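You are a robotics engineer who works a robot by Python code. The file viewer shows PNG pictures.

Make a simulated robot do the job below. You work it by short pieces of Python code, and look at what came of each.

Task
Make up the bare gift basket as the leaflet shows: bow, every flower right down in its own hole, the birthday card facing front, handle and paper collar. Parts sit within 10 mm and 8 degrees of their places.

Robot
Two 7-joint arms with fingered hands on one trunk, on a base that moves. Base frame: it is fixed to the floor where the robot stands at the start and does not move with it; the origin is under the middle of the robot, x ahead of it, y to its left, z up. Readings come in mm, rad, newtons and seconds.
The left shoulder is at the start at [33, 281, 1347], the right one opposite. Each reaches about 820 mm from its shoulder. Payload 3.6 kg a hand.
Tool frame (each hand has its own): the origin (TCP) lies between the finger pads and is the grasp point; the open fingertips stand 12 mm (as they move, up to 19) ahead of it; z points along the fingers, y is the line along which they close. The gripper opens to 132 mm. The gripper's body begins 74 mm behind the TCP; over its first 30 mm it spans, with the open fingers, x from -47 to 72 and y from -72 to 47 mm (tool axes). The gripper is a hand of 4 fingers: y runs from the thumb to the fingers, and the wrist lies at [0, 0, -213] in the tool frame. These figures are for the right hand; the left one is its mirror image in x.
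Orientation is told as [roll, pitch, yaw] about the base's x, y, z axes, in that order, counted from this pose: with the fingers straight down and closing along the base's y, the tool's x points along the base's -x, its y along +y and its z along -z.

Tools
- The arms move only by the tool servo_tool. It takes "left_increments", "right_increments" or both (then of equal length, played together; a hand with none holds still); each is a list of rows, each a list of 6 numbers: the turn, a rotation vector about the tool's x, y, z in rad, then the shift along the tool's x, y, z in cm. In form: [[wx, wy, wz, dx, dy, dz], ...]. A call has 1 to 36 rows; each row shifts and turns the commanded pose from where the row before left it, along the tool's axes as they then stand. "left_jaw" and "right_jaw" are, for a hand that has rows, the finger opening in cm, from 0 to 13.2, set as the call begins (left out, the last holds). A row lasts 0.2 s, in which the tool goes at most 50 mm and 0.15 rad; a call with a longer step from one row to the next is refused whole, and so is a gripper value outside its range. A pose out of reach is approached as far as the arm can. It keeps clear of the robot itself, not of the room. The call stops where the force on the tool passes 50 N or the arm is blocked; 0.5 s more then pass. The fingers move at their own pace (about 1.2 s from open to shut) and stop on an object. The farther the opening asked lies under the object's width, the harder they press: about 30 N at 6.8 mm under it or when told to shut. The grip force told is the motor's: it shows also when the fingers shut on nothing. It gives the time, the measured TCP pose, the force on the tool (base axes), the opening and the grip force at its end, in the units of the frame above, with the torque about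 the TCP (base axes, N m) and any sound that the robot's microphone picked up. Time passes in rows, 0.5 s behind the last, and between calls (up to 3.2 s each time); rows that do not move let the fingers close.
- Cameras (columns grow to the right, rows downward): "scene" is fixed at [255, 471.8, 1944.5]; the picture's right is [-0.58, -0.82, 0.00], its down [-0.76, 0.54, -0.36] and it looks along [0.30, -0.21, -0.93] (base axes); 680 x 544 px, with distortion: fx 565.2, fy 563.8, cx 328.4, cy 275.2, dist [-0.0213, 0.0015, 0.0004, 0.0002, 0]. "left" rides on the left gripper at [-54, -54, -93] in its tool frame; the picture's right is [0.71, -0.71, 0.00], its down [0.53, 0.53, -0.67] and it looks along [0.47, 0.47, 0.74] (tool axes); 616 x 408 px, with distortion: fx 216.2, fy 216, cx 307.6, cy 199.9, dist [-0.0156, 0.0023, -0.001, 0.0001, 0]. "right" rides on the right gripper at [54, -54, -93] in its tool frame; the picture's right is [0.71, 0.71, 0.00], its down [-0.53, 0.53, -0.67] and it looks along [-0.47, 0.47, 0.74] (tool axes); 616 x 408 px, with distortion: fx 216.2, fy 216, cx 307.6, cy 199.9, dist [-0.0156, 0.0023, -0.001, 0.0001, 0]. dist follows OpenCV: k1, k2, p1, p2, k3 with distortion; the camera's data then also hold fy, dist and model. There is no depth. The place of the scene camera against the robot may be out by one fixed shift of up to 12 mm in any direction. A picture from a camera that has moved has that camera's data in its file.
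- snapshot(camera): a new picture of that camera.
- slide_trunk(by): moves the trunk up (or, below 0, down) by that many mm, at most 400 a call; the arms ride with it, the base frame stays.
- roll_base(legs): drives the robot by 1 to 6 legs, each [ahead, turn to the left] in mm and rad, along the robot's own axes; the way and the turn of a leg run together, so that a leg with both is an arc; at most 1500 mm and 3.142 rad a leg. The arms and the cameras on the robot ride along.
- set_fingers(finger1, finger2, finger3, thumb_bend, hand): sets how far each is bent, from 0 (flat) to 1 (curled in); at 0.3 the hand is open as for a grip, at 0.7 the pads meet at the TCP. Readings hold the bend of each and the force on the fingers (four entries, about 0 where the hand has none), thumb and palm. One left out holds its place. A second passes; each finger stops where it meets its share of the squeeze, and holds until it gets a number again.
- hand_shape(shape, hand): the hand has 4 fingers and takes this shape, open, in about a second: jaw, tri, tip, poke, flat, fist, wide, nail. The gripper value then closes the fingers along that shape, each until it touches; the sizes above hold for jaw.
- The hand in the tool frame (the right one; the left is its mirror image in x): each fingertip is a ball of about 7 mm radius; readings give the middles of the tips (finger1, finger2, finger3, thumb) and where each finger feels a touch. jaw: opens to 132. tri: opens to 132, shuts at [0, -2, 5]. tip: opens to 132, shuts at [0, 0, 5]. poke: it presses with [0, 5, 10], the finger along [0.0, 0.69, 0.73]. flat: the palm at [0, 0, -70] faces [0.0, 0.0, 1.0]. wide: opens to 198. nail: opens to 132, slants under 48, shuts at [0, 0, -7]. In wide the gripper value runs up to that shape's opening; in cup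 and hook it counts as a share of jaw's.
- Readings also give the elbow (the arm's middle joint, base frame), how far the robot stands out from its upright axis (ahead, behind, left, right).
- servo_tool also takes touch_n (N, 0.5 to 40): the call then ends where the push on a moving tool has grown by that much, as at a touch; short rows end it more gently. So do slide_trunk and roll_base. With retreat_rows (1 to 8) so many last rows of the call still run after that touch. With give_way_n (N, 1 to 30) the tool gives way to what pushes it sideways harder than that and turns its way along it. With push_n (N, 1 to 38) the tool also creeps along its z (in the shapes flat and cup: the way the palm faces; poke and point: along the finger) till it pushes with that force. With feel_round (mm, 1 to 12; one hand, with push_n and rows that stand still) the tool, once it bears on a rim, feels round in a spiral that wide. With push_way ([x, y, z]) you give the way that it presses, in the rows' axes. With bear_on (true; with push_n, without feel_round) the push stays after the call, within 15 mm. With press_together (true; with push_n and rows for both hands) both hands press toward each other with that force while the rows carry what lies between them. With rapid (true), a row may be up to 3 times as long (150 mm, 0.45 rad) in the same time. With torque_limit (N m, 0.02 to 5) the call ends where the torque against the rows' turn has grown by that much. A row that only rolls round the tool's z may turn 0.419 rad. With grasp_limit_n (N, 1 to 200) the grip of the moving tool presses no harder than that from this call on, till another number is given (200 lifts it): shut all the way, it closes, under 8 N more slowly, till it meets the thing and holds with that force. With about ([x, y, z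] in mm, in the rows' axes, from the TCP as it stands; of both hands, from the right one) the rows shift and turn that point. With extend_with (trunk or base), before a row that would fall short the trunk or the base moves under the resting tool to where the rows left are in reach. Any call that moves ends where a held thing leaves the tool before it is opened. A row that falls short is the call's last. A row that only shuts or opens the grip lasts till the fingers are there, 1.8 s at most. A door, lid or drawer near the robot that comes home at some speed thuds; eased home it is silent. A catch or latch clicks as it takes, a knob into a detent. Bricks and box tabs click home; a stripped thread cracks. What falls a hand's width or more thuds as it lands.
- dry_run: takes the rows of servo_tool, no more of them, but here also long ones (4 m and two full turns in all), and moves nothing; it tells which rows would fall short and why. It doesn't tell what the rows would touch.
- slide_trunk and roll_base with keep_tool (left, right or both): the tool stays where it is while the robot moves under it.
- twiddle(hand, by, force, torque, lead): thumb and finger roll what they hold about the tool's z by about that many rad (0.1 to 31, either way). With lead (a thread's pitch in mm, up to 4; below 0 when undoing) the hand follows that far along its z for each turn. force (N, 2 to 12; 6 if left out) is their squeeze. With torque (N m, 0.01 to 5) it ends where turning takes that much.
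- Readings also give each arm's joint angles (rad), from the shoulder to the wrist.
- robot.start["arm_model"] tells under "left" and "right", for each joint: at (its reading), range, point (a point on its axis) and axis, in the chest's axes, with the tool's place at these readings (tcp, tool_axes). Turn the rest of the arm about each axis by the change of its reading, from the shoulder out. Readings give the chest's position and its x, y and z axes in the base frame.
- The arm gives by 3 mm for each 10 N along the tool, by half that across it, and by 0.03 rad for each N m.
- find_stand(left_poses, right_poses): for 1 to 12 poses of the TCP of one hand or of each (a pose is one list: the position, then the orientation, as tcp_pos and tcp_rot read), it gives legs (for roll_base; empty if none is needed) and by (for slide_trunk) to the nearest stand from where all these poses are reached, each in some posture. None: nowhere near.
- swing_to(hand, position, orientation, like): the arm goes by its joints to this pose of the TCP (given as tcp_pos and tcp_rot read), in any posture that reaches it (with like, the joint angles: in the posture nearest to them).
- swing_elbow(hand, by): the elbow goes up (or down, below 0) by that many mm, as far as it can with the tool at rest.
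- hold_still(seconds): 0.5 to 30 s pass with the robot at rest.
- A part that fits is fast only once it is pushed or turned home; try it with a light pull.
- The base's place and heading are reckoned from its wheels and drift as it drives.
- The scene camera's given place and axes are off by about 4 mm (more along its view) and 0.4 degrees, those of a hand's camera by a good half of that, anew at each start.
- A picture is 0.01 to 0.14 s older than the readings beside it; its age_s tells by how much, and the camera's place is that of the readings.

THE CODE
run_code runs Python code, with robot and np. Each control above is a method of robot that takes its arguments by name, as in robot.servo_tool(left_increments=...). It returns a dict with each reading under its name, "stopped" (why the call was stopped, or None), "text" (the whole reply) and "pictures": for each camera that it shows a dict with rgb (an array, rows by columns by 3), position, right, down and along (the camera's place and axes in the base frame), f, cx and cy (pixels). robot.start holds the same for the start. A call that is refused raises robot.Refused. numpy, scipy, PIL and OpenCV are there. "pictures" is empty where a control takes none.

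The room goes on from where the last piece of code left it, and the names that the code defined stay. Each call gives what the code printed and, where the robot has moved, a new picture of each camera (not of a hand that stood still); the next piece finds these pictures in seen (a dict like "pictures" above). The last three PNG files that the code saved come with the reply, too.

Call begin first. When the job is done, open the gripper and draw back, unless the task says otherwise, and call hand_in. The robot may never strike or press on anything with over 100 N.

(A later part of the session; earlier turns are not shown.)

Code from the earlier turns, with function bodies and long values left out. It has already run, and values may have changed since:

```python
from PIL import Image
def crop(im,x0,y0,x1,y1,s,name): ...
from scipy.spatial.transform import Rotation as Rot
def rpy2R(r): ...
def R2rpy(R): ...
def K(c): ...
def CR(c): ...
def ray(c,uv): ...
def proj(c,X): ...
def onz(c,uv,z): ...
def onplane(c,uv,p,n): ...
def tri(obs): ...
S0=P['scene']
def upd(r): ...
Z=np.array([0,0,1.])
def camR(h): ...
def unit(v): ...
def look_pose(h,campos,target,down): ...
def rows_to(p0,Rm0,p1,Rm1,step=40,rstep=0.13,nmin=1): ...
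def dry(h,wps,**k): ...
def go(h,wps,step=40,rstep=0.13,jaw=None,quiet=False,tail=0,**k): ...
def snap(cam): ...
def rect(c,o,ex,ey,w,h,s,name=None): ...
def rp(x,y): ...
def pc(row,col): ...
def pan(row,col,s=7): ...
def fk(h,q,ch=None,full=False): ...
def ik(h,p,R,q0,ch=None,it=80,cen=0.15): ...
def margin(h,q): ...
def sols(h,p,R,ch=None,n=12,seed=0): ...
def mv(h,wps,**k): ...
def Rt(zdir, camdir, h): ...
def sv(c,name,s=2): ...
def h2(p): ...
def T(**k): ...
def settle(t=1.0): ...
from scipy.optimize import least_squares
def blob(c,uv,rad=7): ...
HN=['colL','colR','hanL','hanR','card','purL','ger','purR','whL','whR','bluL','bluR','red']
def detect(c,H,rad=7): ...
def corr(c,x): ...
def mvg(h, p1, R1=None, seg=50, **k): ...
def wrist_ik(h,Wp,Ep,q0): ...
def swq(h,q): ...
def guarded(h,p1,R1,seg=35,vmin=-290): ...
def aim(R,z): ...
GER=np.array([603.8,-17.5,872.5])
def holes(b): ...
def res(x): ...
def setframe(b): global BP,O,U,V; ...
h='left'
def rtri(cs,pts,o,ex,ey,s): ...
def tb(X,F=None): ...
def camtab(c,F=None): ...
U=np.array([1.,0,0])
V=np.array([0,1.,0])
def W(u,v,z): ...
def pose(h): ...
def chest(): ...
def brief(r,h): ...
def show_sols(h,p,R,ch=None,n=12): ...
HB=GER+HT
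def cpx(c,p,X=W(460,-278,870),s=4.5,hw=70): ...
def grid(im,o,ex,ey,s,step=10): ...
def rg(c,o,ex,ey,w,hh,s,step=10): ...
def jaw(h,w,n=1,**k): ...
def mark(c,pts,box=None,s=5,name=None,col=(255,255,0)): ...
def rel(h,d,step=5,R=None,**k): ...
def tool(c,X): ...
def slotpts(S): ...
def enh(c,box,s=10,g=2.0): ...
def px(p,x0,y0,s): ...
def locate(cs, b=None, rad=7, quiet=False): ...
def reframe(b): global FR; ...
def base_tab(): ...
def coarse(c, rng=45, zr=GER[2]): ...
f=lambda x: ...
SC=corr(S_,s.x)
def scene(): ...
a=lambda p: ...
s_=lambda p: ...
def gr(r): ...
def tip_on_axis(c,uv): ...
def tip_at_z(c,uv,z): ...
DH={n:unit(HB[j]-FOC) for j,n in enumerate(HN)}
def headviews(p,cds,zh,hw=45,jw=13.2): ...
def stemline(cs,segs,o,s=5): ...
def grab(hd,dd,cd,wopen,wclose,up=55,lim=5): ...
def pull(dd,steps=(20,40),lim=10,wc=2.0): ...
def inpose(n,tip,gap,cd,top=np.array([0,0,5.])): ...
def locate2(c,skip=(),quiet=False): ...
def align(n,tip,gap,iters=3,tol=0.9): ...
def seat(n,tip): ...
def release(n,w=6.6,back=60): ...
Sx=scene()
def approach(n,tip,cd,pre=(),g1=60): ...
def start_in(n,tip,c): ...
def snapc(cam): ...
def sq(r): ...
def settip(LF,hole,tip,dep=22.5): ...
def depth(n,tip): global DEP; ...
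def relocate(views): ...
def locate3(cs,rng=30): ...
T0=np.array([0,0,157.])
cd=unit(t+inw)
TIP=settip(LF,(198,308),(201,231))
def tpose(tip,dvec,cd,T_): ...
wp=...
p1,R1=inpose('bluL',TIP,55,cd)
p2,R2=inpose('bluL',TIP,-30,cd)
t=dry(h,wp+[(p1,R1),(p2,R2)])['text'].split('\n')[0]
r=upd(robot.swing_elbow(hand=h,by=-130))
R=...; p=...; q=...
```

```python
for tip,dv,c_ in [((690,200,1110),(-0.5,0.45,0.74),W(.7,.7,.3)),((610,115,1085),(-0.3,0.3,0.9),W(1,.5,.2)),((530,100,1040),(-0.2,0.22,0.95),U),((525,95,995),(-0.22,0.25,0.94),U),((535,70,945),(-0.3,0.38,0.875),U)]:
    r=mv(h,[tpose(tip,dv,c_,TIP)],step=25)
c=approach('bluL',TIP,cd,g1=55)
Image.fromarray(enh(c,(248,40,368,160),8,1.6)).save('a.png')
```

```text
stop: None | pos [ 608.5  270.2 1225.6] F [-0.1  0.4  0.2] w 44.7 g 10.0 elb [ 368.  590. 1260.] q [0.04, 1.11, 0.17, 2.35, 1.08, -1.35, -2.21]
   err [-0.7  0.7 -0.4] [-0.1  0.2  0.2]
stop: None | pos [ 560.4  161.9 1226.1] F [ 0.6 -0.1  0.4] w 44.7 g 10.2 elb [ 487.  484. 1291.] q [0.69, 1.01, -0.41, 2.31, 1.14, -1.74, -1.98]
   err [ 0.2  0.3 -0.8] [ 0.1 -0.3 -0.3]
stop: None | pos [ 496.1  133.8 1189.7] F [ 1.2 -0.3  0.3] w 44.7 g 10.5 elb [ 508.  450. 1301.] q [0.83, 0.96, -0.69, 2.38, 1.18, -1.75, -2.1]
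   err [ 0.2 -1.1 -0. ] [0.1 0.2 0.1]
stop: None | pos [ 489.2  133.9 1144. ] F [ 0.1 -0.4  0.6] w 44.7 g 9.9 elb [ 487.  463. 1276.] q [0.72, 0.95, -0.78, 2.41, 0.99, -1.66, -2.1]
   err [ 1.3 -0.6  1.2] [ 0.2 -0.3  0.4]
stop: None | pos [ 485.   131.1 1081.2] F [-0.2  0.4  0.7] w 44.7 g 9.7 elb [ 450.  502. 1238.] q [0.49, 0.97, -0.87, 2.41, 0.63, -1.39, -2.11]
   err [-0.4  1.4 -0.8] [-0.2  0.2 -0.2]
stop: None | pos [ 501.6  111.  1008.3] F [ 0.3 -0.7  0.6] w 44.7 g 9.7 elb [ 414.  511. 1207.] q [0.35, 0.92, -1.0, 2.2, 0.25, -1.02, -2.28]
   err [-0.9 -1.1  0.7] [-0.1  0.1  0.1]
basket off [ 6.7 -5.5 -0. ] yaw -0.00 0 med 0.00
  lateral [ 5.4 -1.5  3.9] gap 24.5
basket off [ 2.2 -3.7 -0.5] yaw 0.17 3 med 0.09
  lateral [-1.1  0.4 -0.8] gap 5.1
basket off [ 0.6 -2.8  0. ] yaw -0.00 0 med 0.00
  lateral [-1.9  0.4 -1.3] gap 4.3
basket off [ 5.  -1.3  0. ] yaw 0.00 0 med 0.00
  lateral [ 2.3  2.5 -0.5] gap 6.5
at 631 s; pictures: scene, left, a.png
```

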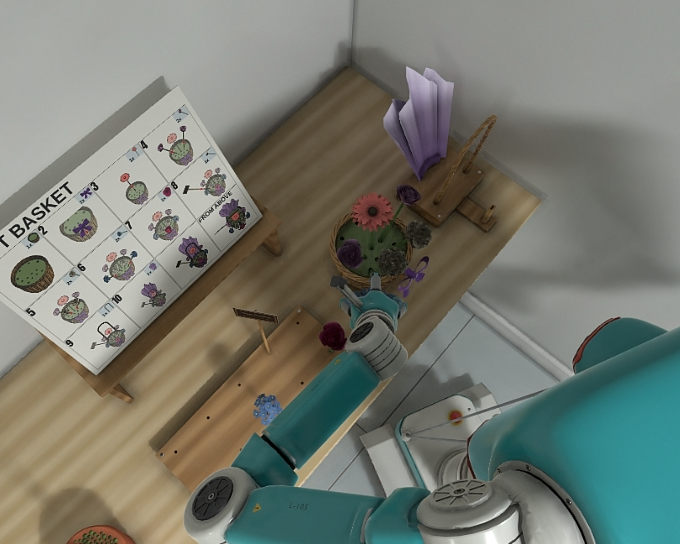

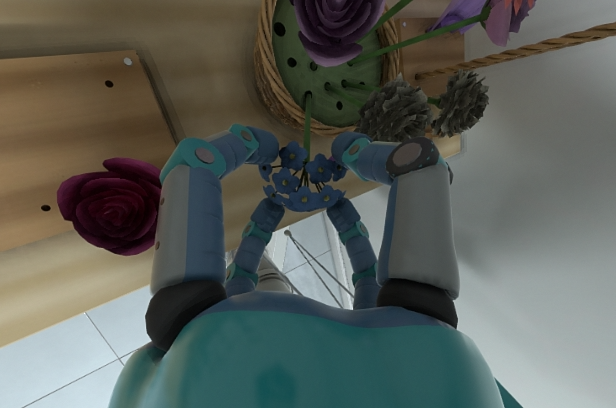

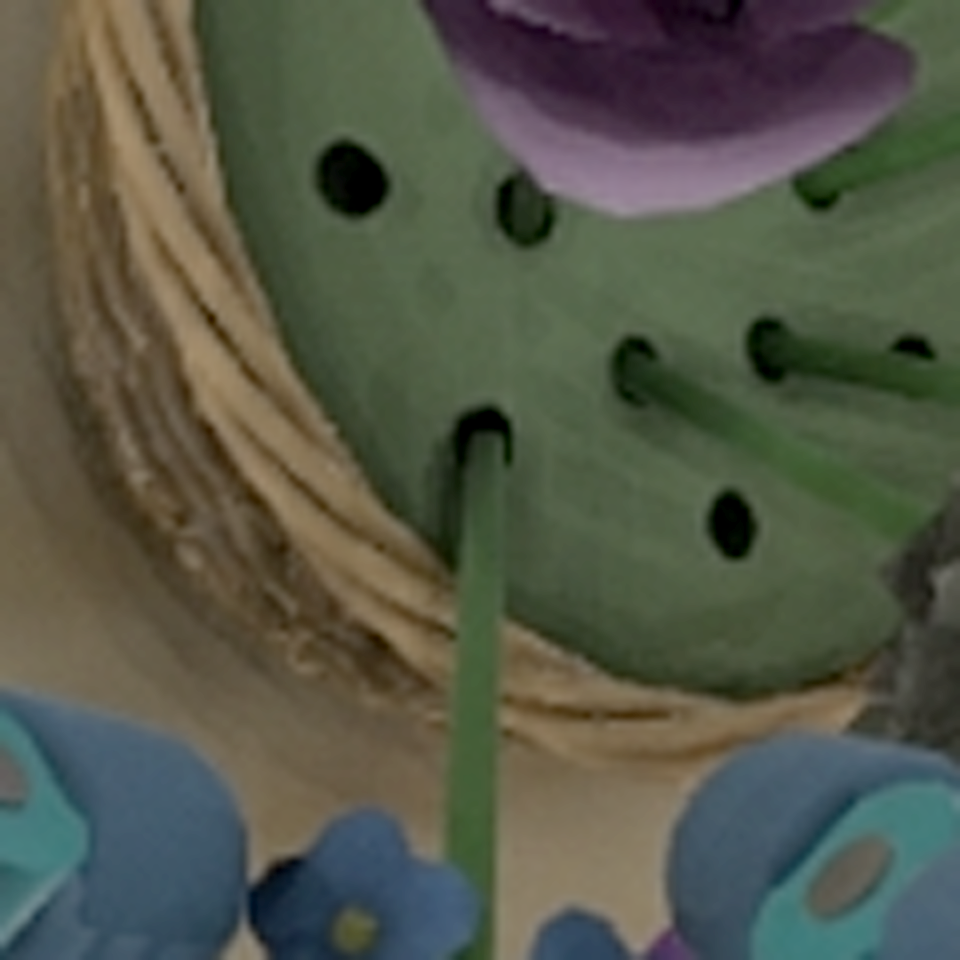

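```python
def manual(c,pix,n,tip):
    f=lambda x: np.concatenate([(proj(c,HB[HN.index(k)]+x)[0]-p)/0.4 for k,p in pix.items()]+[[x[2]/1.5]])
    s=least_squares(f,np.zeros(3));d=DH[n];e=HB[HN.index(n)]+s.x-(c['tp']+c['tR']@tip);lat=e-d*(e@d)
    print('off',s.x,'res',np.abs(s.fun).max().round(1),'lateral',lat,'gap %.1f'%-(e@d));return lat,-(e@d),s.x
pix={k:px(p,248,40,8) for k,p in dict(card=(353,178),red=(731,524),bluL=(483,438),whL=(637,372),whR=(770,350)).items()}
lat,gap,off=manual(c,pix,'bluL',TIP);print(proj(c,c['tp']+c['tR']@TIP),px((486,450),248,40,8))
if np.linalg.norm(lat)>1: rel(h,lat*.8,quiet=True)
r=rel(h,-DH['bluL']*(gap+9),step=2,touch_n=2.5);c2=snapc(h)
Image.fromarray(enh(c2,(248,40,368,160),8,1.6)).save('a.png')
```

```text
off [ 3.9 -4.5  0.8] res 1.1 lateral [ 1.  -0.4  0.8] gap 7.1
[[307.6  97.7]] (308.3125, 95.8125)
stop: None | pos [519.   94.7 985.2] F [0.5 0.5 1.7] w 44.5 g 9.6 elb [ 419.  490. 1199.] q [0.38, 0.85, -1.03, 2.08, 0.25, -0.97, -2.29]
   err [ 1.   0.9 -0.1] [-0.1 -0.1  0. ]
at 634 s; pictures: scene, left, a.png
```

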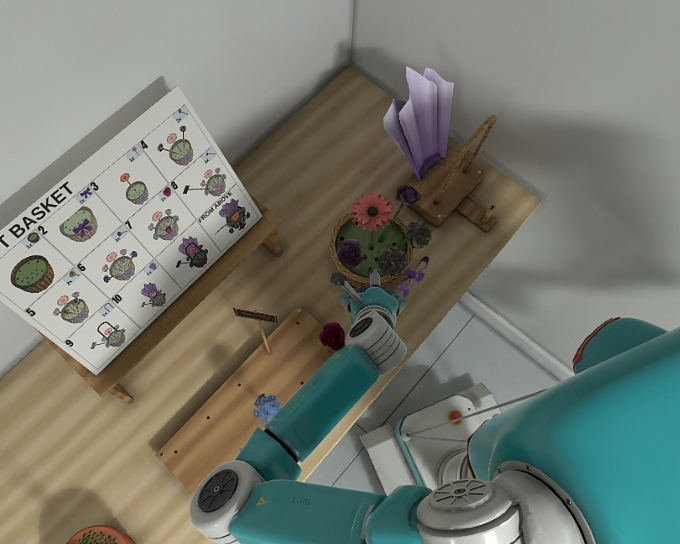

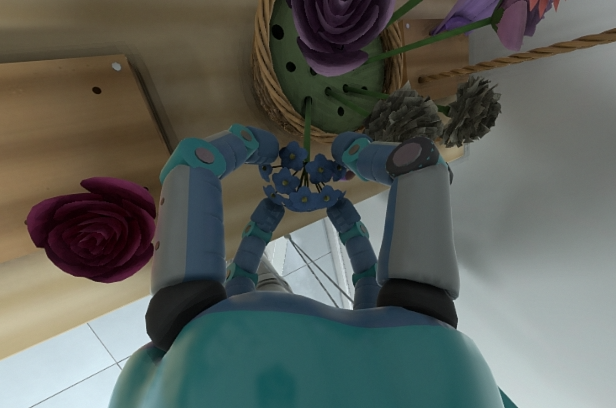

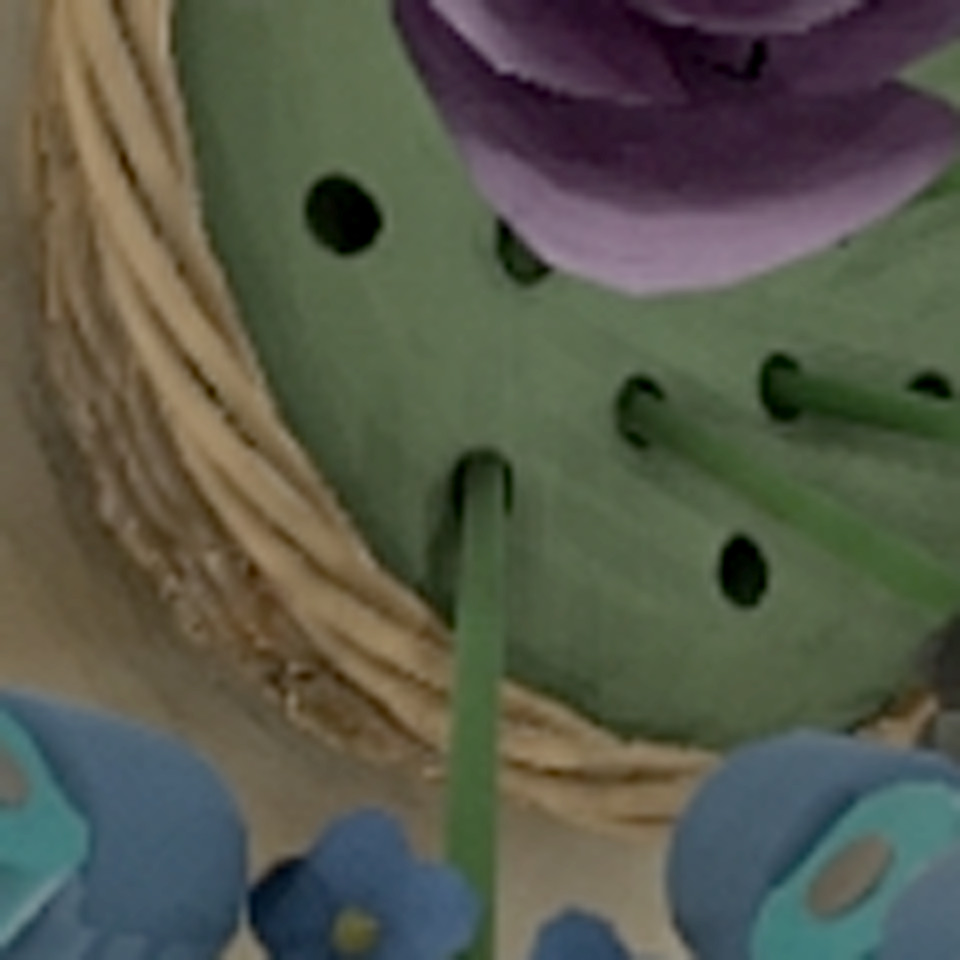

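```python
def depth2(n,tip,off):
    global DEP
    p,R=pose(h);e=p+R@tip-HB[HN.index(n)]-off;DEP=-(e@DH[n]);print('  depth %.1f'%DEP,'lat',e+DH[n]*DEP)
def seat2(n,tip,off):
    d=DH[n]
    r=rel(h,-d*34,step=2.5,touch_n=4);depth2(n,tip,off)
    r=rel(h,-d*8,step=1.5,touch_n=8);depth2(n,tip,off);gr(r)
seat2('bluL',TIP,off)
```

```text
stop: stopped in row 13 (left hand): the force on the tool changed by as much as was asked; the commanded pose now lies on the row's line, as far along as the tool got | pos [527.8  81.  964.9] F [-0.2  1.2  2.6] w 44.4 g 10.2 elb [ 416.  473. 1184.] q [0.39, 0.78, -1.04, 1.96, 0.24, -0.92, -2.32]
   err [-4.8  3.7  5.6] [0. 0. 0.]
  depth 35.2 lat [-0.8  1.5 -1.5]
stop: stopped in row 5 (left hand): the force on the tool changed by as much as was asked; the commanded pose now lies on the row's line, as far along as the tool got | pos [528.1  81.  964.5] F [-0.6  1.2  2.8] w 44.5 g 9.9 elb [ 417.  470. 1183.] q [0.39, 0.78, -1.04, 1.96, 0.23, -0.91, -2.31]
   err [-2.9  4.   5.7] [-0.1 -0.4  0.1]
  depth 35.7 lat [ 0.2  1.5 -0.9]
 w 44.5 tips [[-28.6, 0.1, 4.8], [0.1, 29.0, 6.0], [29.2, -0.4, 5.2], [0.0, -28.5, 4.5]] 
 F [10.0, 8.9, 8.4, 0.1, 10.5, 0.1] touch [[-25.1, -0.9, 5.1], [0.5, 24.8, 4.1], [25.0, 0.6, 4.6], [-0.4, -24.6, 5.4]]
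at 638 s; pictures: scene, left
```

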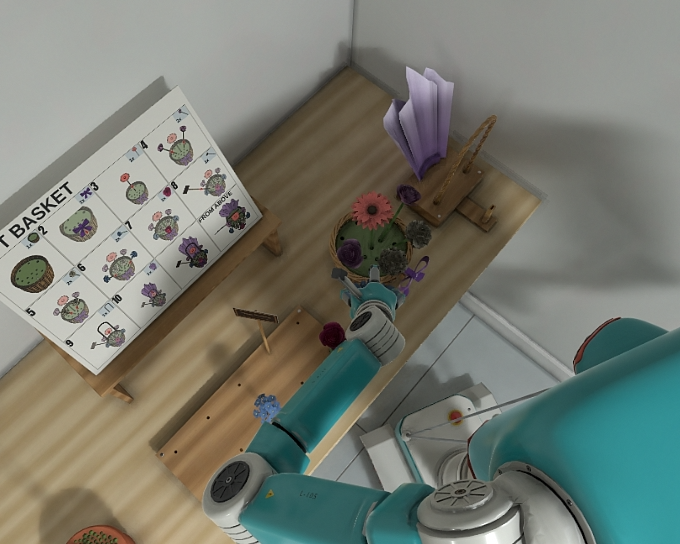

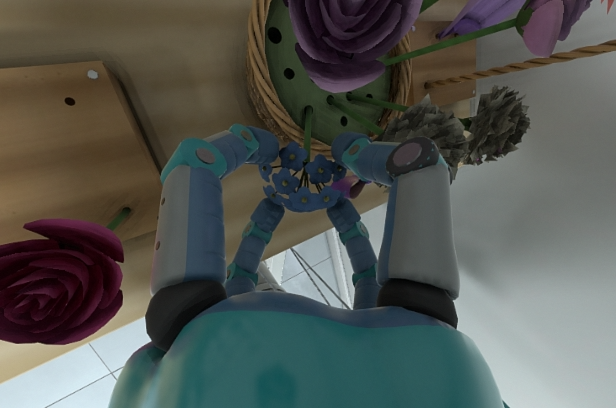

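```python
release('bluL',w=6.3)
r=mv(h,[(W(505,150,1090),Rt(-Z+U*.15-V*.2,U,h))])
r=mv(h,[(W(510,260,1105),Rt(-Z,U-V*.5,h))])
PV,o=headviews(W(523,363,1095),[U,-V],955,jw=9.0)
Sx=scene()
Image.fromarray(np.hstack([mark(k,HB,box=(320,180,440,305),s=6) for k in (dict(SC,rgb=S0['rgb']),Sx)])).save('b.png')
```

```text
stop: None | pos [529.5  80.1 963.9] F [1.1 0.2 0.1] w 62.8 g 0.0 elb [ 416.  471. 1183.] q [0.39, 0.78, -1.04, 1.96, 0.24, -0.91, -2.32]
stop: None | pos [ 504.5  110.1 1010.6] F [-0.8 -0.  -0.4] w 62.8 g 0.0 elb [ 416.  505. 1206.] q [0.36, 0.92, -1.0, 2.2, 0.26, -1.02, -2.27]
   err [-1.1 -0.6  1. ] [-0.1 -0.1 -0.1]
stop: None | pos [ 504.3  150.7 1089.3] F [-0.4 -0.3 -0.3] w 62.8 g 0.1 elb [ 481.  479. 1275.] q [0.68, 1.0, -0.88, 2.26, 1.0, -1.52, -2.23]
   err [-0.7  0.7 -0.7] [0.3 0.3 0.2]
stop: None | pos [ 511.3  258.9 1103. ] F [ 0.2  0.3 -0.4] w 62.8 g 0.2 elb [ 462.  543. 1347.] q [0.68, 1.31, -0.87, 2.27, 1.32, -1.49, -2.89]
   err [ 1.3 -1.1 -2. ] [-0.5 -0.1 -0.3]
Traceback (most recent call last):
  File "code95", line 5, in <module>
    PV,o=headviews(W(523,363,1095),[U,-V],955,jw=9.0)
         ~~~~~~~~~^^^^^^^^^^^^^^^^^^^^^^^^^^^^^^^^^^^
  File "code61", line 7, in headviews
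    r=mv(h,[(p,Rt(-Z,cd,h))],quiet=True,tail=1,jaw=jw);settle(0.7);out.append(snapc(h))
  File "code13", line 36, in mv
    raise RuntimeError(t.split('\n')[0])
RuntimeError: left hand would fall short: row 2, 3, 4, 5 (row 2: joint 3, 7 at its end (1 is at the shoulder); short by 2.0 mm and 0.209 rad; another posture of the arm reaches the last pose; with extend_with the robot looks for a place from which the rows are in reach)
at 647 s; pictures: scene, left
```

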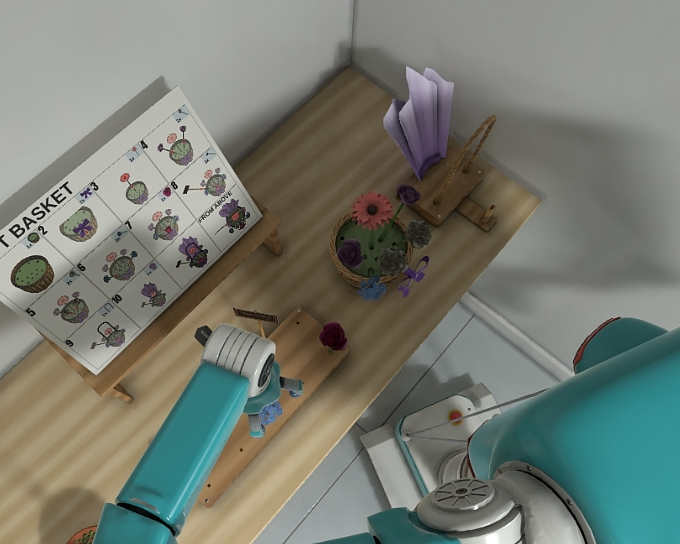

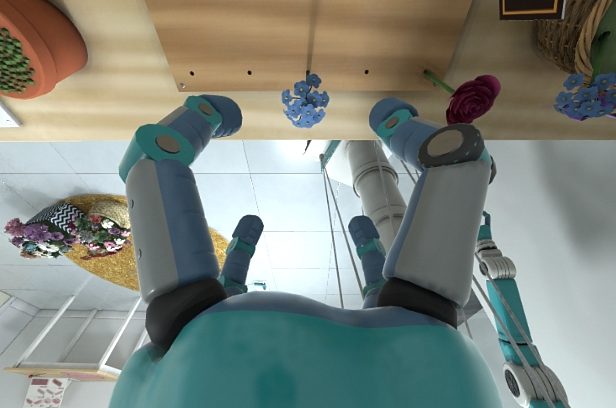

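```python
PV,o=headviews(W(523,363,1095),[U,V],955,jw=9.0)
Sx=scene()
Image.fromarray(np.hstack([mark(k,HB,box=(320,180,440,305),s=6) for k in (dict(SC,rgb=S0['rgb']),Sx)])).save('b.png')
```

```text
stop: None | pos [ 523.7  362.4 1094.6] F [-0.2  0.7  0.1] w 87.8 g 0.0 elb [ 399.  602. 1410.] q [0.37, 1.63, -0.73, 2.24, 1.4, -1.23, -1.15]
at 652 s; pictures: scene, left, a.png, b.png
```

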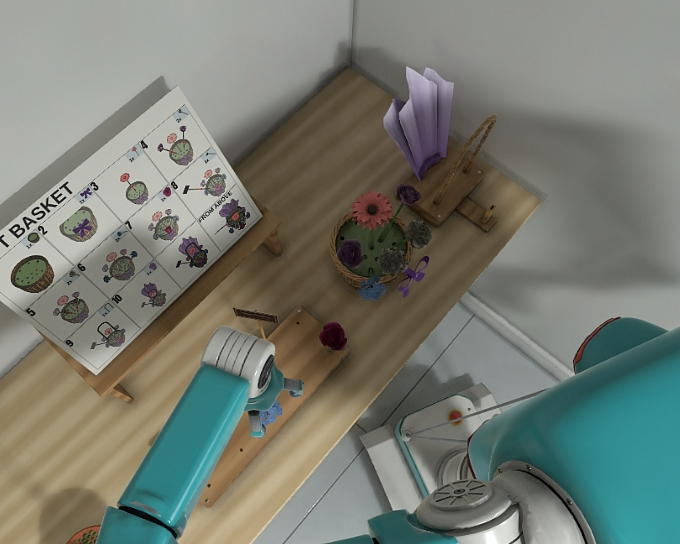

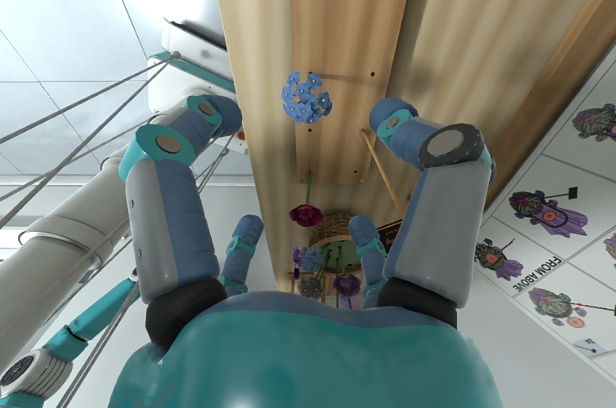

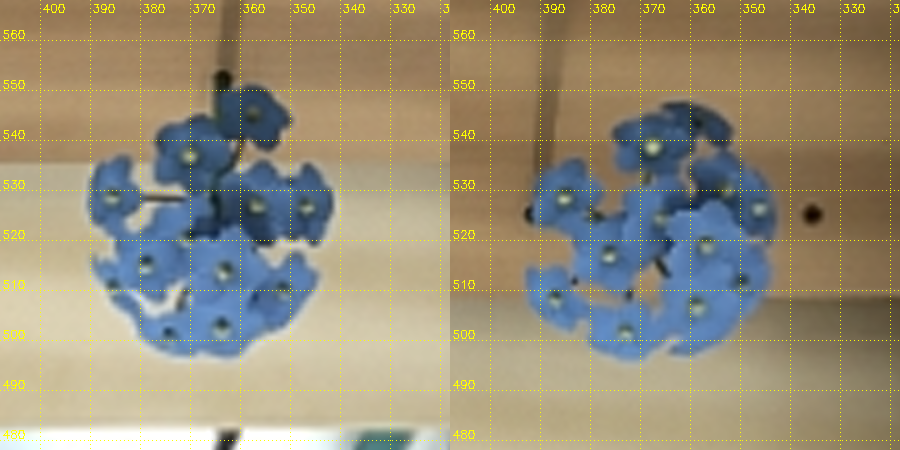

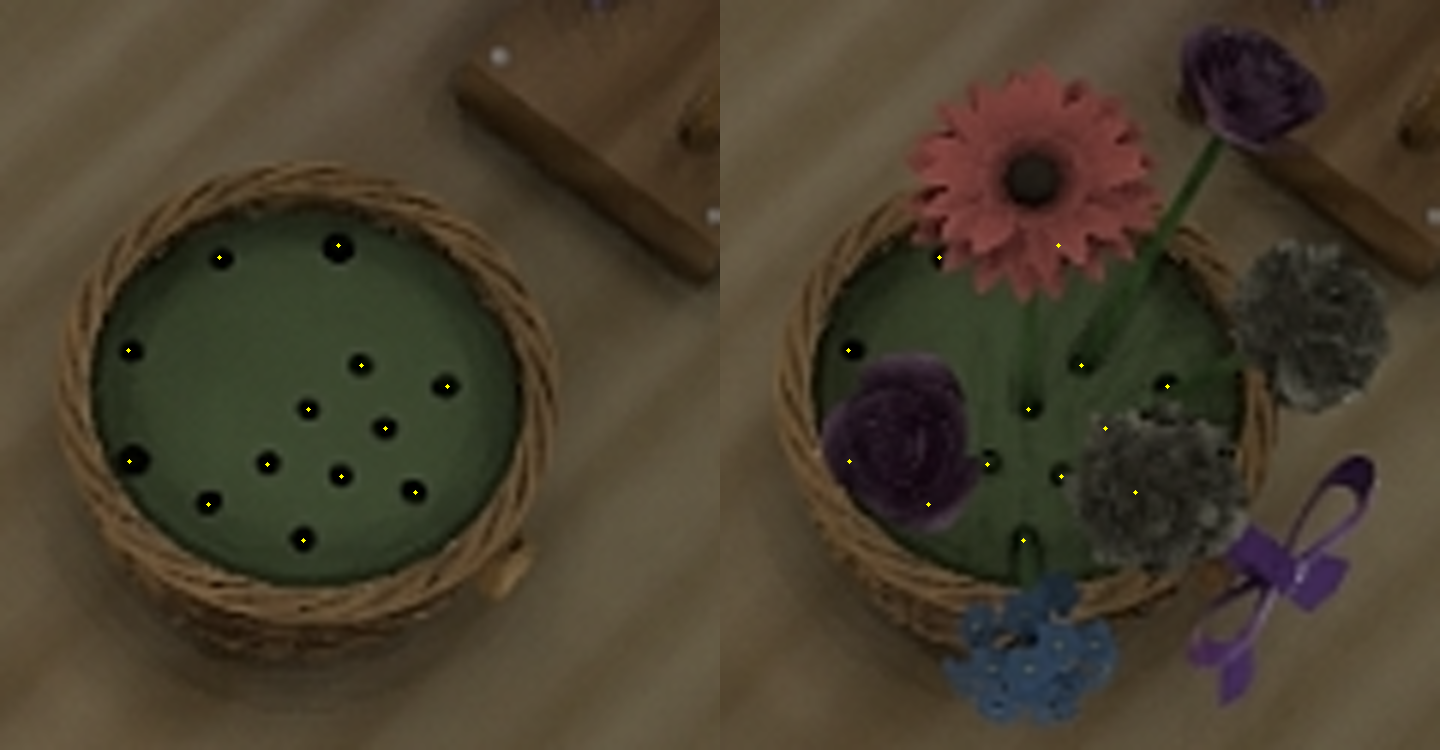

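```python
hd=W(521,365.8,962);dd=unit(hd-W(526,364.3,832.5))
r=grab(hd,dd,V,7.0,3.4,up=100);print(sq(r))
if abs(sq(r))<0.9: LF=pull(dd,wc=3.0)
d=DH['bluR'];t=-unit(np.cross(d,Z));inw=unit(Z-d*d[2]);cd=unit(t+inw);print(cd)
def chat(u,v,hd_,z): return W(u,v,z),Rot.from_euler('z',np.radians(hd_)).as_matrix()
print(chest()[0],base_tab())
for u,v,a,z in [(180,54,-25,1300),(180,54,-45,1390),(180,54,-45,1280),(180,54,-55,1390),(180,54,-55,1280),(150,30,-45,1280)]:
    out=[]
    for g in(55,-35):
        p,R=inpose('bluR',T0,g,cd);q,e=ik(h,p,R,[1.5,.2,-1.6,1.2,1.5,-1.7,-2.0],chat(u,v,a,z));out.append((q.round(2).tolist(),round(e,1),fk(h,q,chat(u,v,a,z),True)[2][3].round()))
    print(u,v,a,z,out)
```

```text
stop: None | pos [519.8 365.3 965.3] F [ 1.1 -0.8 -0.3] w 69.4 g 0.1 elb [ 397.  591. 1319.] q [0.24, 1.37, -0.88, 2.04, 1.02, -1.09, -1.12]
   err [-1.  -0.5 -1.7] [0.1 0.1 0.2]
stop: None | pos [520.1 365.6 965.2] F [1.3 0.7 0.1] w 46.8 g 4.7 elb [ 397.  591. 1319.] q [0.24, 1.37, -0.88, 2.04, 1.02, -1.09, -1.12]
 w 46.8 tips [[-28.3, -0.9, 5.3], [-0.4, 29.5, 5.0], [30.0, 0.2, 5.5], [-0.9, -28.4, 4.8]] 
 F [3.6, 3.4, 4.0, 0.0, 4.3, 0.1] touch [[-24.1, -0.9, 5.6], [1.3, 25.0, 4.5], [24.5, 0.4, 5.6], [-0.3, -24.2, 5.1]]
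0.04999999999999982
stop: None | pos [518.8 365.1 984.9] F [ 0.3 -0.5  0.2] w 45.9 g 10.0 elb [ 398.  600. 1335.] q [0.25, 1.42, -0.86, 2.09, 1.06, -1.1, -1.11]
   err [-0.4 -0.7 -0.1] [0. 0. 0.]
stop: None | pos [ 517.7  365.3 1026.9] F [ 0.3 -0.1 -0.2] w 45.9 g 10.0 elb [ 397.  604. 1363.] q [0.27, 1.51, -0.82, 2.18, 1.15, -1.13, -1.1]
   err [ 0.5 -0.2  2. ] [0. 0. 0.]
 w 45.9 tips [[-29.7, 0.2, 5.3], [-0.4, 29.5, 5.0], [29.7, 0.5, 4.7], [-0.9, -28.4, 4.8]] 
 F [7.5, 8.2, 8.3, 0.0, 8.7, 0.0] touch [[-23.7, -0.4, 4.4], [0.6, 25.0, 5.7], [24.2, 1.4, 4.4], [-1.2, -24.7, 5.3]]
[ 0.9 -0.   0.5]
[  78.1  104.  1393.1] (array([ 76.7, 103.2]), np.float64(-24.915785674869554))
180 54 -25 1300 [([1.76, -0.37, -1.77, 0.75, 1.68, -1.83, -1.97], np.float64(0.2), array([ 442.,   -5., 1297.])), ([1.58, -0.23, -1.84, 0.94, 1.55, -1.73, -1.88], np.float64(0.1), array([ 490.,   23., 1263.]))]
180 54 -45 1390 [([1.52, -0.03, -1.87, 1.12, 1.68, -1.7, -1.59], np.float64(0.1), array([ 525.,  -61., 1350.])), ([1.33, 0.07, -1.9, 1.18, 1.48, -1.64, -1.57], np.float64(0.0), array([ 558.,  -28., 1300.]))]
180 54 -45 1280 [([1.82, 0.1, -1.86, 1.34, 1.93, -1.71, -1.57], np.float64(0.0), array([ 535.,  -60., 1341.])), ([1.65, 0.2, -1.92, 1.48, 1.75, -1.63, -1.5], np.float64(0.0), array([ 578.,  -38., 1297.]))]
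180 54 -55 1390 [([1.51, 0.19, -1.9, 1.36, 1.73, -1.64, -1.41], np.float64(0.0), array([ 562.,  -99., 1364.])), ([1.31, 0.28, -1.91, 1.41, 1.52, -1.6, -1.39], np.float64(0.0), array([ 596.,  -66., 1310.]))]
180 54 -55 1280 [([1.78, 0.31, -1.88, 1.56, 1.96, -1.67, -1.4], np.float64(0.0), array([ 570.,  -95., 1352.])), ([1.6, 0.4, -1.93, 1.68, 1.76, -1.6, -1.33], np.float64(0.0), array([ 611.,  -74., 1303.]))]
150 30 -45 1280 [([1.81, 0.21, -1.89, 1.47, 1.9, -1.68, -1.56], np.float64(0.0), array([ 534.,  -67., 1351.])), ([1.63, 0.31, -1.94, 1.58, 1.71, -1.61, -1.5], np.float64(0.0), array([ 575.,  -42., 1303.]))]
at 663 s; pictures: scene, left, a.png
```

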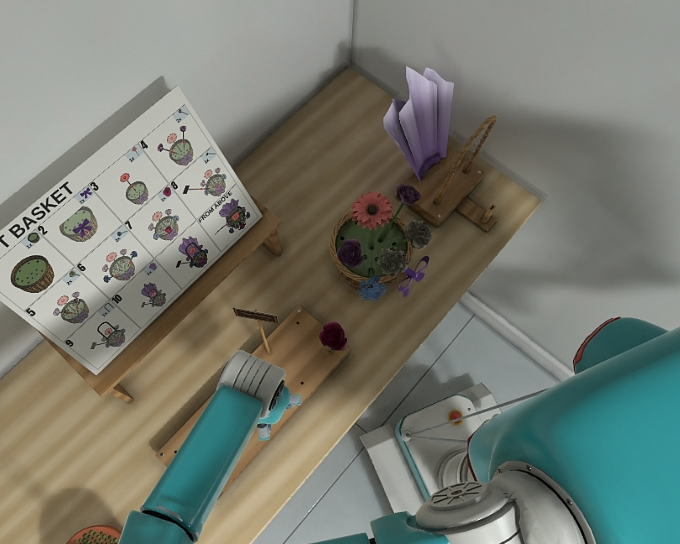

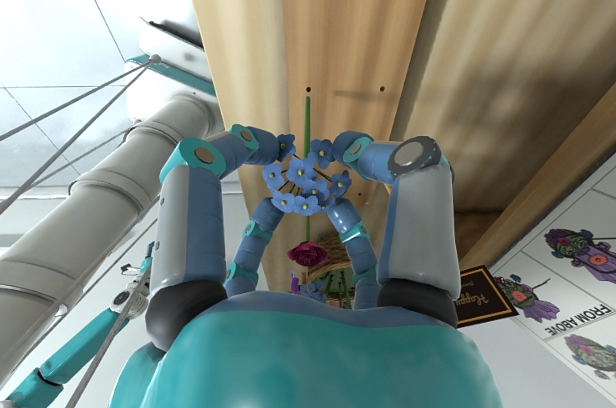

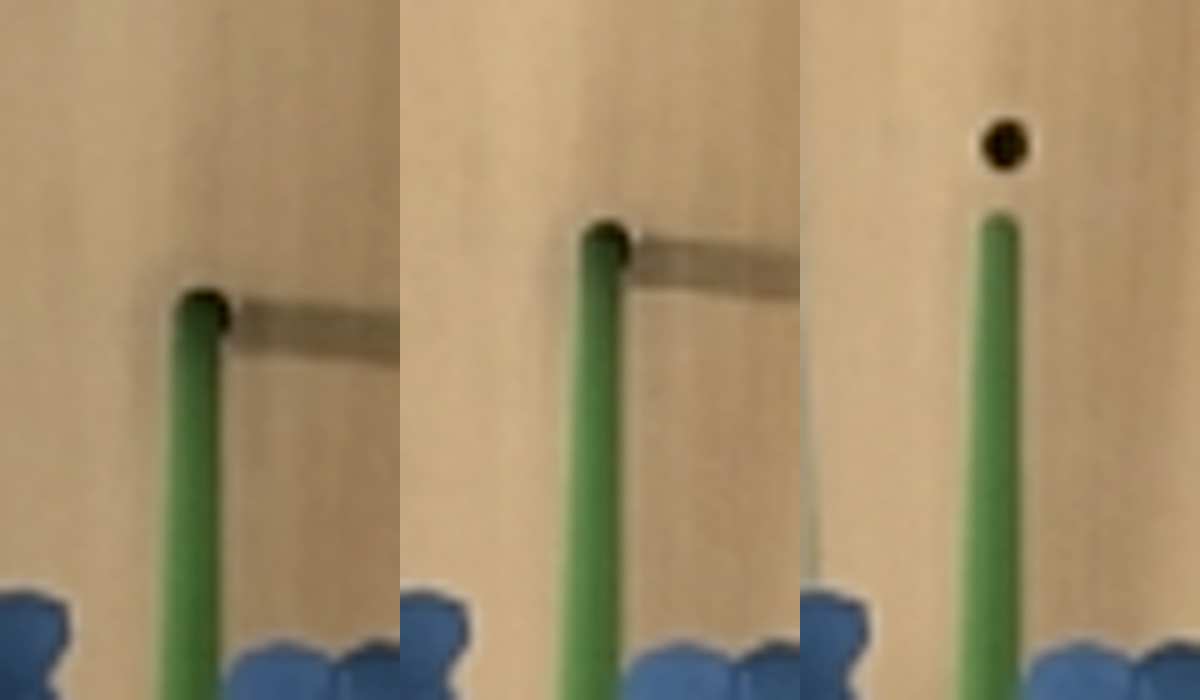

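```python
TIP=settip(LF,(205,315),(200,233))
r=mv(h,[(W(512,365,1100),None),(W(505,320,1150),Rt(-Z,V+U,h))],step=25)
r=mv(h,[(W(490,180,1165),Rt(-Z,V+U,h))],step=25)
r=mv(h,[(W(470,100,1195),Rt(-Z,V+U,h))],step=25)
r=upd(robot.roll_base(legs=[[0,-0.30],[115,0]]));brief(r,h);print(base_tab())
settle();c=snapc(h);sv(c,'a.png')
```

```text
[ -0.6  -1.6 133.3] [  0.1  -0.1 165.1] [ -1.9  -2.  155.8]
stop: None | pos [ 503.5  319.4 1147.1] F [-1.1 -0.5 -0.4] w 45.8 g 10.1 elb [ 421.  590. 1413.] q [0.54, 1.59, -0.69, 2.36, 1.48, -1.41, -1.77]
   err [-1.5 -0.6 -2.9] [ 0.2 -0.3  0. ]
stop: None | pos [ 491.7  182.3 1166. ] F [ 0.1 -0.1  0.3] w 45.8 g 9.5 elb [ 504.  467. 1336.] q [0.9, 1.06, -0.84, 2.26, 1.43, -1.74, -1.41]
   err [1.7 2.3 1. ] [-0.   0.2  0.2]
stop: None | pos [ 470.    98.4 1193.8] F [ 0.1 -0.   0.1] w 45.8 g 9.8 elb [ 538.  378. 1360.] q [1.17, 0.84, -0.99, 2.14, 1.49, -1.75, -1.22]
   err [-0.  -1.6 -1.2] [-0.1  0.1  0.1]
stop: None | pos [ 530.9  -98.8 1196.3] F [-0.5  0.5 -0.2] w 46.3 g 10.2 elb [ 683.  141. 1361.] q [1.17, 0.84, -0.99, 2.14, 1.49, -1.75, -1.23]
(array([161.1,  21.2]), np.float64(-42.849364662464325))
at 673 s; pictures: scene, right, left, a.png
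```

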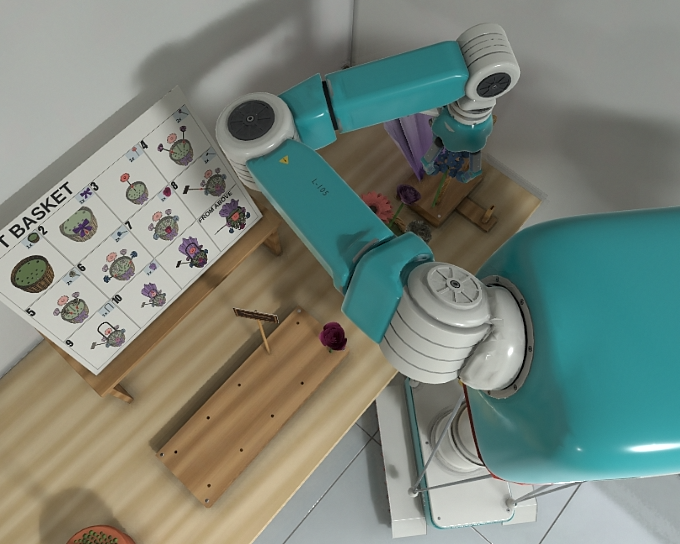

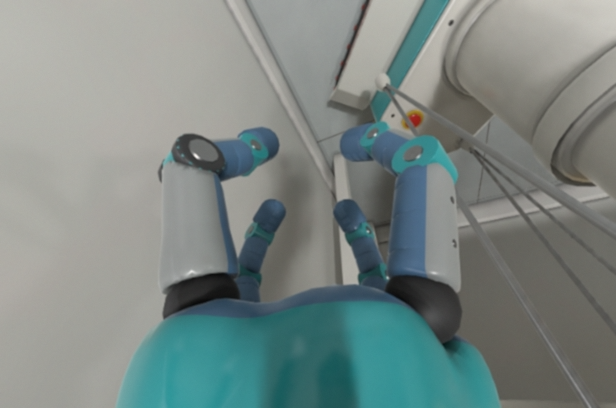

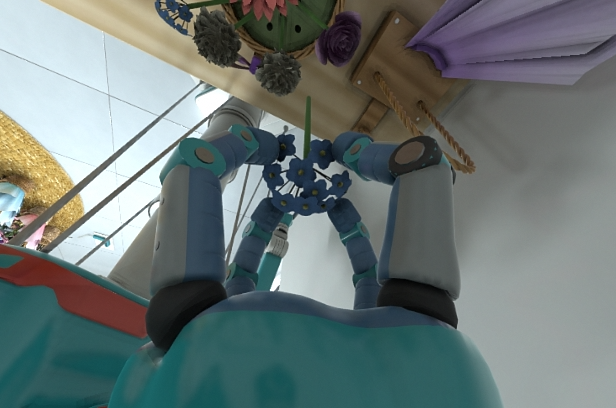

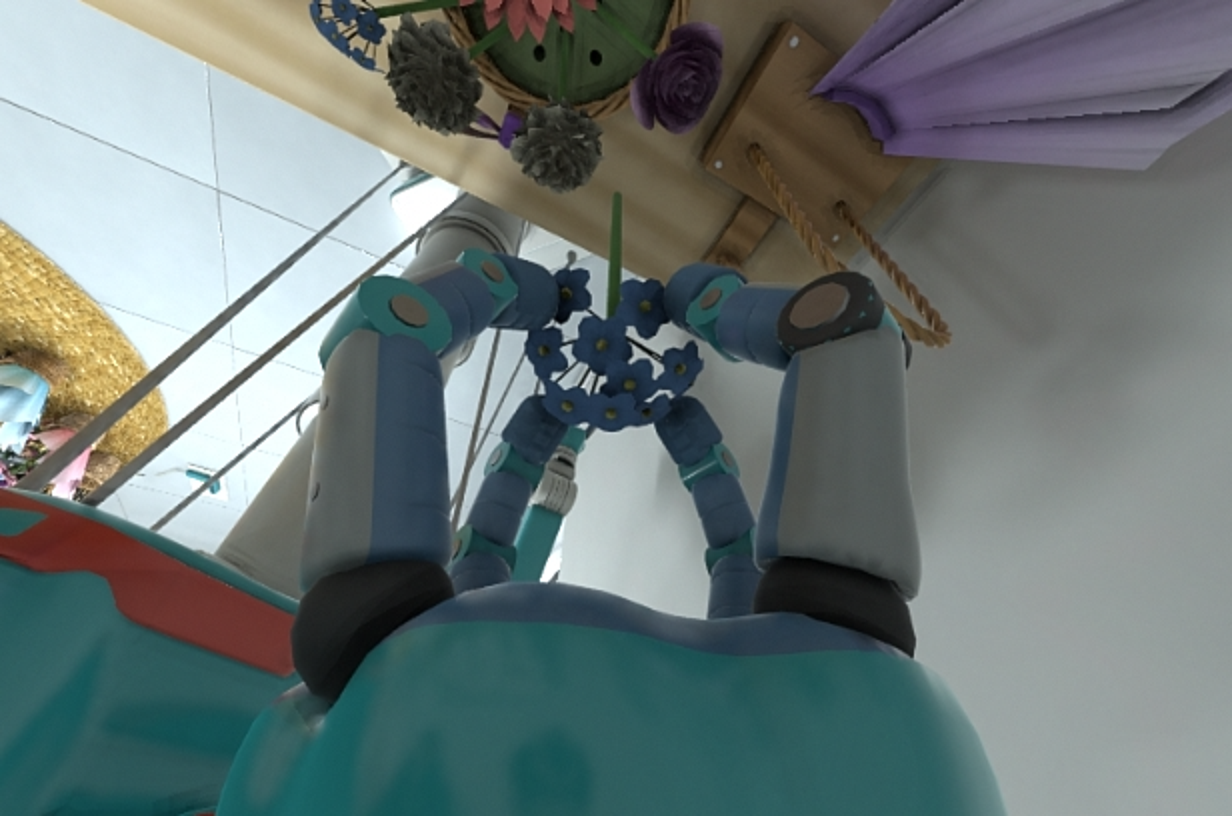

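```python
def fitframe(obs):
    def f(x):
        Rz=Rot.from_euler('z',x[3]).as_matrix()
        return np.concatenate([(proj(c,x[:3]+Rz@(np.array(X)-GER))[0]-p)/s_ for c,X,p,s_ in obs]+[[(x[2]-GER[2])/1.0]])
    s=least_squares(f,np.r_[GER,0],x_scale='jac');print('frame off',s.x[:3]-GER,'yaw %.2f'%np.degrees(s.x[3]),'res',s.fun);return s.x
b=fitframe([(c,HB[12],blob(c,h2((539,54)),4),.5),(c,HB[11],blob(c,h2((596,58)),4),.5),(c,W(579.5,-214,832.5),h2((755,151)),1.5),(c,W(579.5,-326.5,832.5),h2((840,208)),1.5)])
reframe(b)
wp=[tpose((520,-135,1000),(-0.2,-0.22,0.95),U+V*.5,TIP),tpose((535,-105,945),(-0.3,-0.38,0.875),U,TIP)]
p1,R1=inpose('bluR',TIP,55,cd);p2,R2=inpose('bluR',TIP,-36,cd);p3,R3=inpose('bluR',TIP,22,cd)
t=dry(h,wp+[(p1,R1),(p2,R2)])['text'].split('\n')[0];print(t)
if 'every' in t:
    for w in wp+[(p1,R1),(p3,R3)]: r=mv(h,[w],step=20)
    settle(0.7);c=snapc(h);_=mark(c,HB,box=(248,40,368,160),s=8);Image.fromarray(enh(c,(248,40,368,160),8,1.6)).save('a.png');print((proj(c,HB)-[248,40])*8+3.5)
```

```text
frame off [-0.3 -8.1  0.2] yaw -1.43 res [-0.1 -0.1  0.4  0.3 -1.  -1.  -0.4 -0.2  0.2]
every row is in reach
stop: None | pos [ 485.8 -169.2 1149. ] F [-0.  -0.8  0.3] w 46.3 g 9.7 elb [ 619.    8. 1394.] q [1.48, 0.42, -1.4, 1.74, 1.5, -1.74, -1.15]
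   err [-0.4  1.2  1. ] [ 0.   0.  -0.1]
stop: None | pos [ 484.9 -164.4 1079.2] F [ 0.4 -0.1  0.2] w 46.3 g 9.7 elb [ 580.  -24. 1357.] q [1.43, 0.24, -1.57, 1.52, 1.46, -1.78, -1.69]
   err [-0.8 -0.6 -1.5] [ 0.2 -0.2 -0.1]
stop: None | pos [ 491.4 -164.3 1035.1] F [-0.7 -0.3  0. ] w 46.3 g 10.1 elb [ 536.  -50. 1333.] q [1.42, 0.06, -1.75, 1.23, 1.5, -1.78, -1.59]
   err [ 2.2 -0.   2.1] [-0.  -0.1  0.2]
stop: None | pos [ 498.7 -151.9 1009.9] F [-3.2 -4.7  9.3] w 47.1 g 10.0 elb [ 542.  -42. 1319.] q [1.37, 0.07, -1.78, 1.24, 1.46, -1.75, -1.58]
   err [-3.7 -4.5  2. ] [ 0.1 -0.4 -0.2]
[[ 236.7 -347.8]
 [ 529.9 -358.3]
 [  40.9 -125.8]
 [ 688.  -107.9]
 [  38.6   96.2]
 [ 154.8  146.9]
 [ 290.4  139.1]
 [ 428.9  175.7]
 [ 196.5  309.3]
 [ 323.4  328.3]
 [  60.3  327.8]
 [ 466.5  393.4]
 [ 231.   476.7]]
at 679 s; pictures: scene, left, a.png
```

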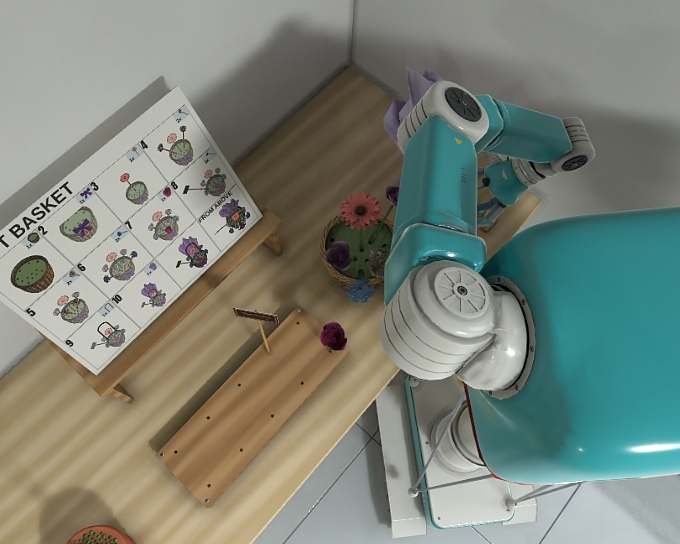

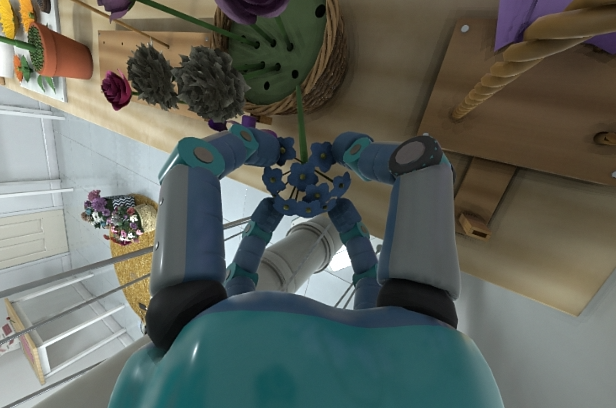

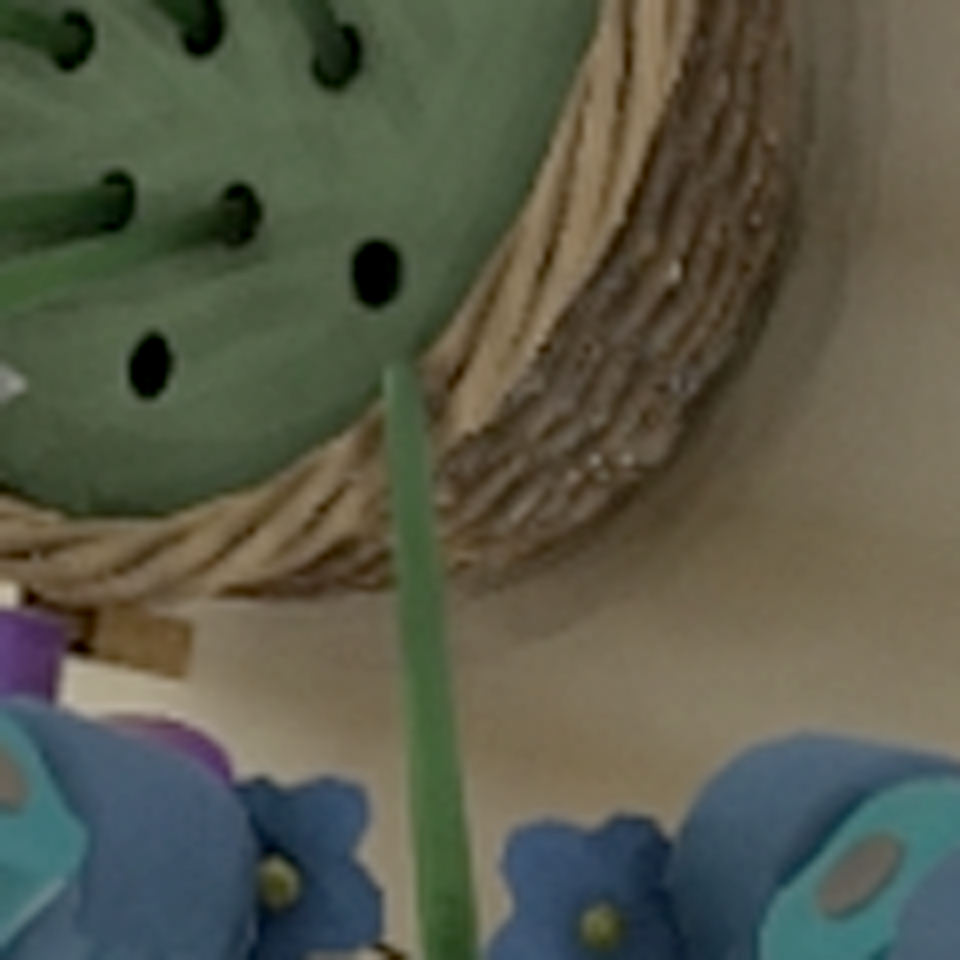

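```python
Sb=scene()
d=DH['bluR']
r=rel(h,d*10,step=1.0,tail=1)
r=rel(h,d*20,step=2.0,tail=1);gr(r)
settle(1.0);c=snapc(h);Sx=scene()
Image.fromarray(np.hstack([mark(k,HB,box=(310,180,430,305),s=6) for k in (Sb,Sx)])).save('b.png')
Image.fromarray(enh(c,(228,0,388,160),6,1.6)).save('a.png')
```

```text
stop: None | pos [ 497.2 -153.2 1011.8] F [ 0.9 -0.4 -0.1] w 46.6 g 9.9 elb [ 541.  -47. 1322.] q [1.38, 0.08, -1.77, 1.24, 1.46, -1.75, -1.58]
   err [ 2.7  3.6 -5.6] [-0.5  0.8  0.1]
stop: None | pos [ 490.2 -162.7 1030. ] F [-0.5 -0.1 -0.2] w 46.7 g 10.2 elb [ 539.  -51. 1327.] q [1.4, 0.06, -1.74, 1.23, 1.48, -1.78, -1.59]
   err [1.  0.7 3. ] [0. 0. 0.]
 w 46.7 tips [[-29.1, 0.4, 5.7], [-0.4, 29.5, 5.0], [28.7, -0.6, 4.1], [0.3, -28.9, 5.1]] 
 F [8.1, 8.8, 10.2, 0.0, 9.2, 0.1] touch [[-25.2, -0.9, 5.1], [0.0, 25.3, 3.8], [24.9, 1.0, 4.7], [-1.1, -25.9, 3.3]]
at 686 s; pictures: scene, left, b.png, a.png
```

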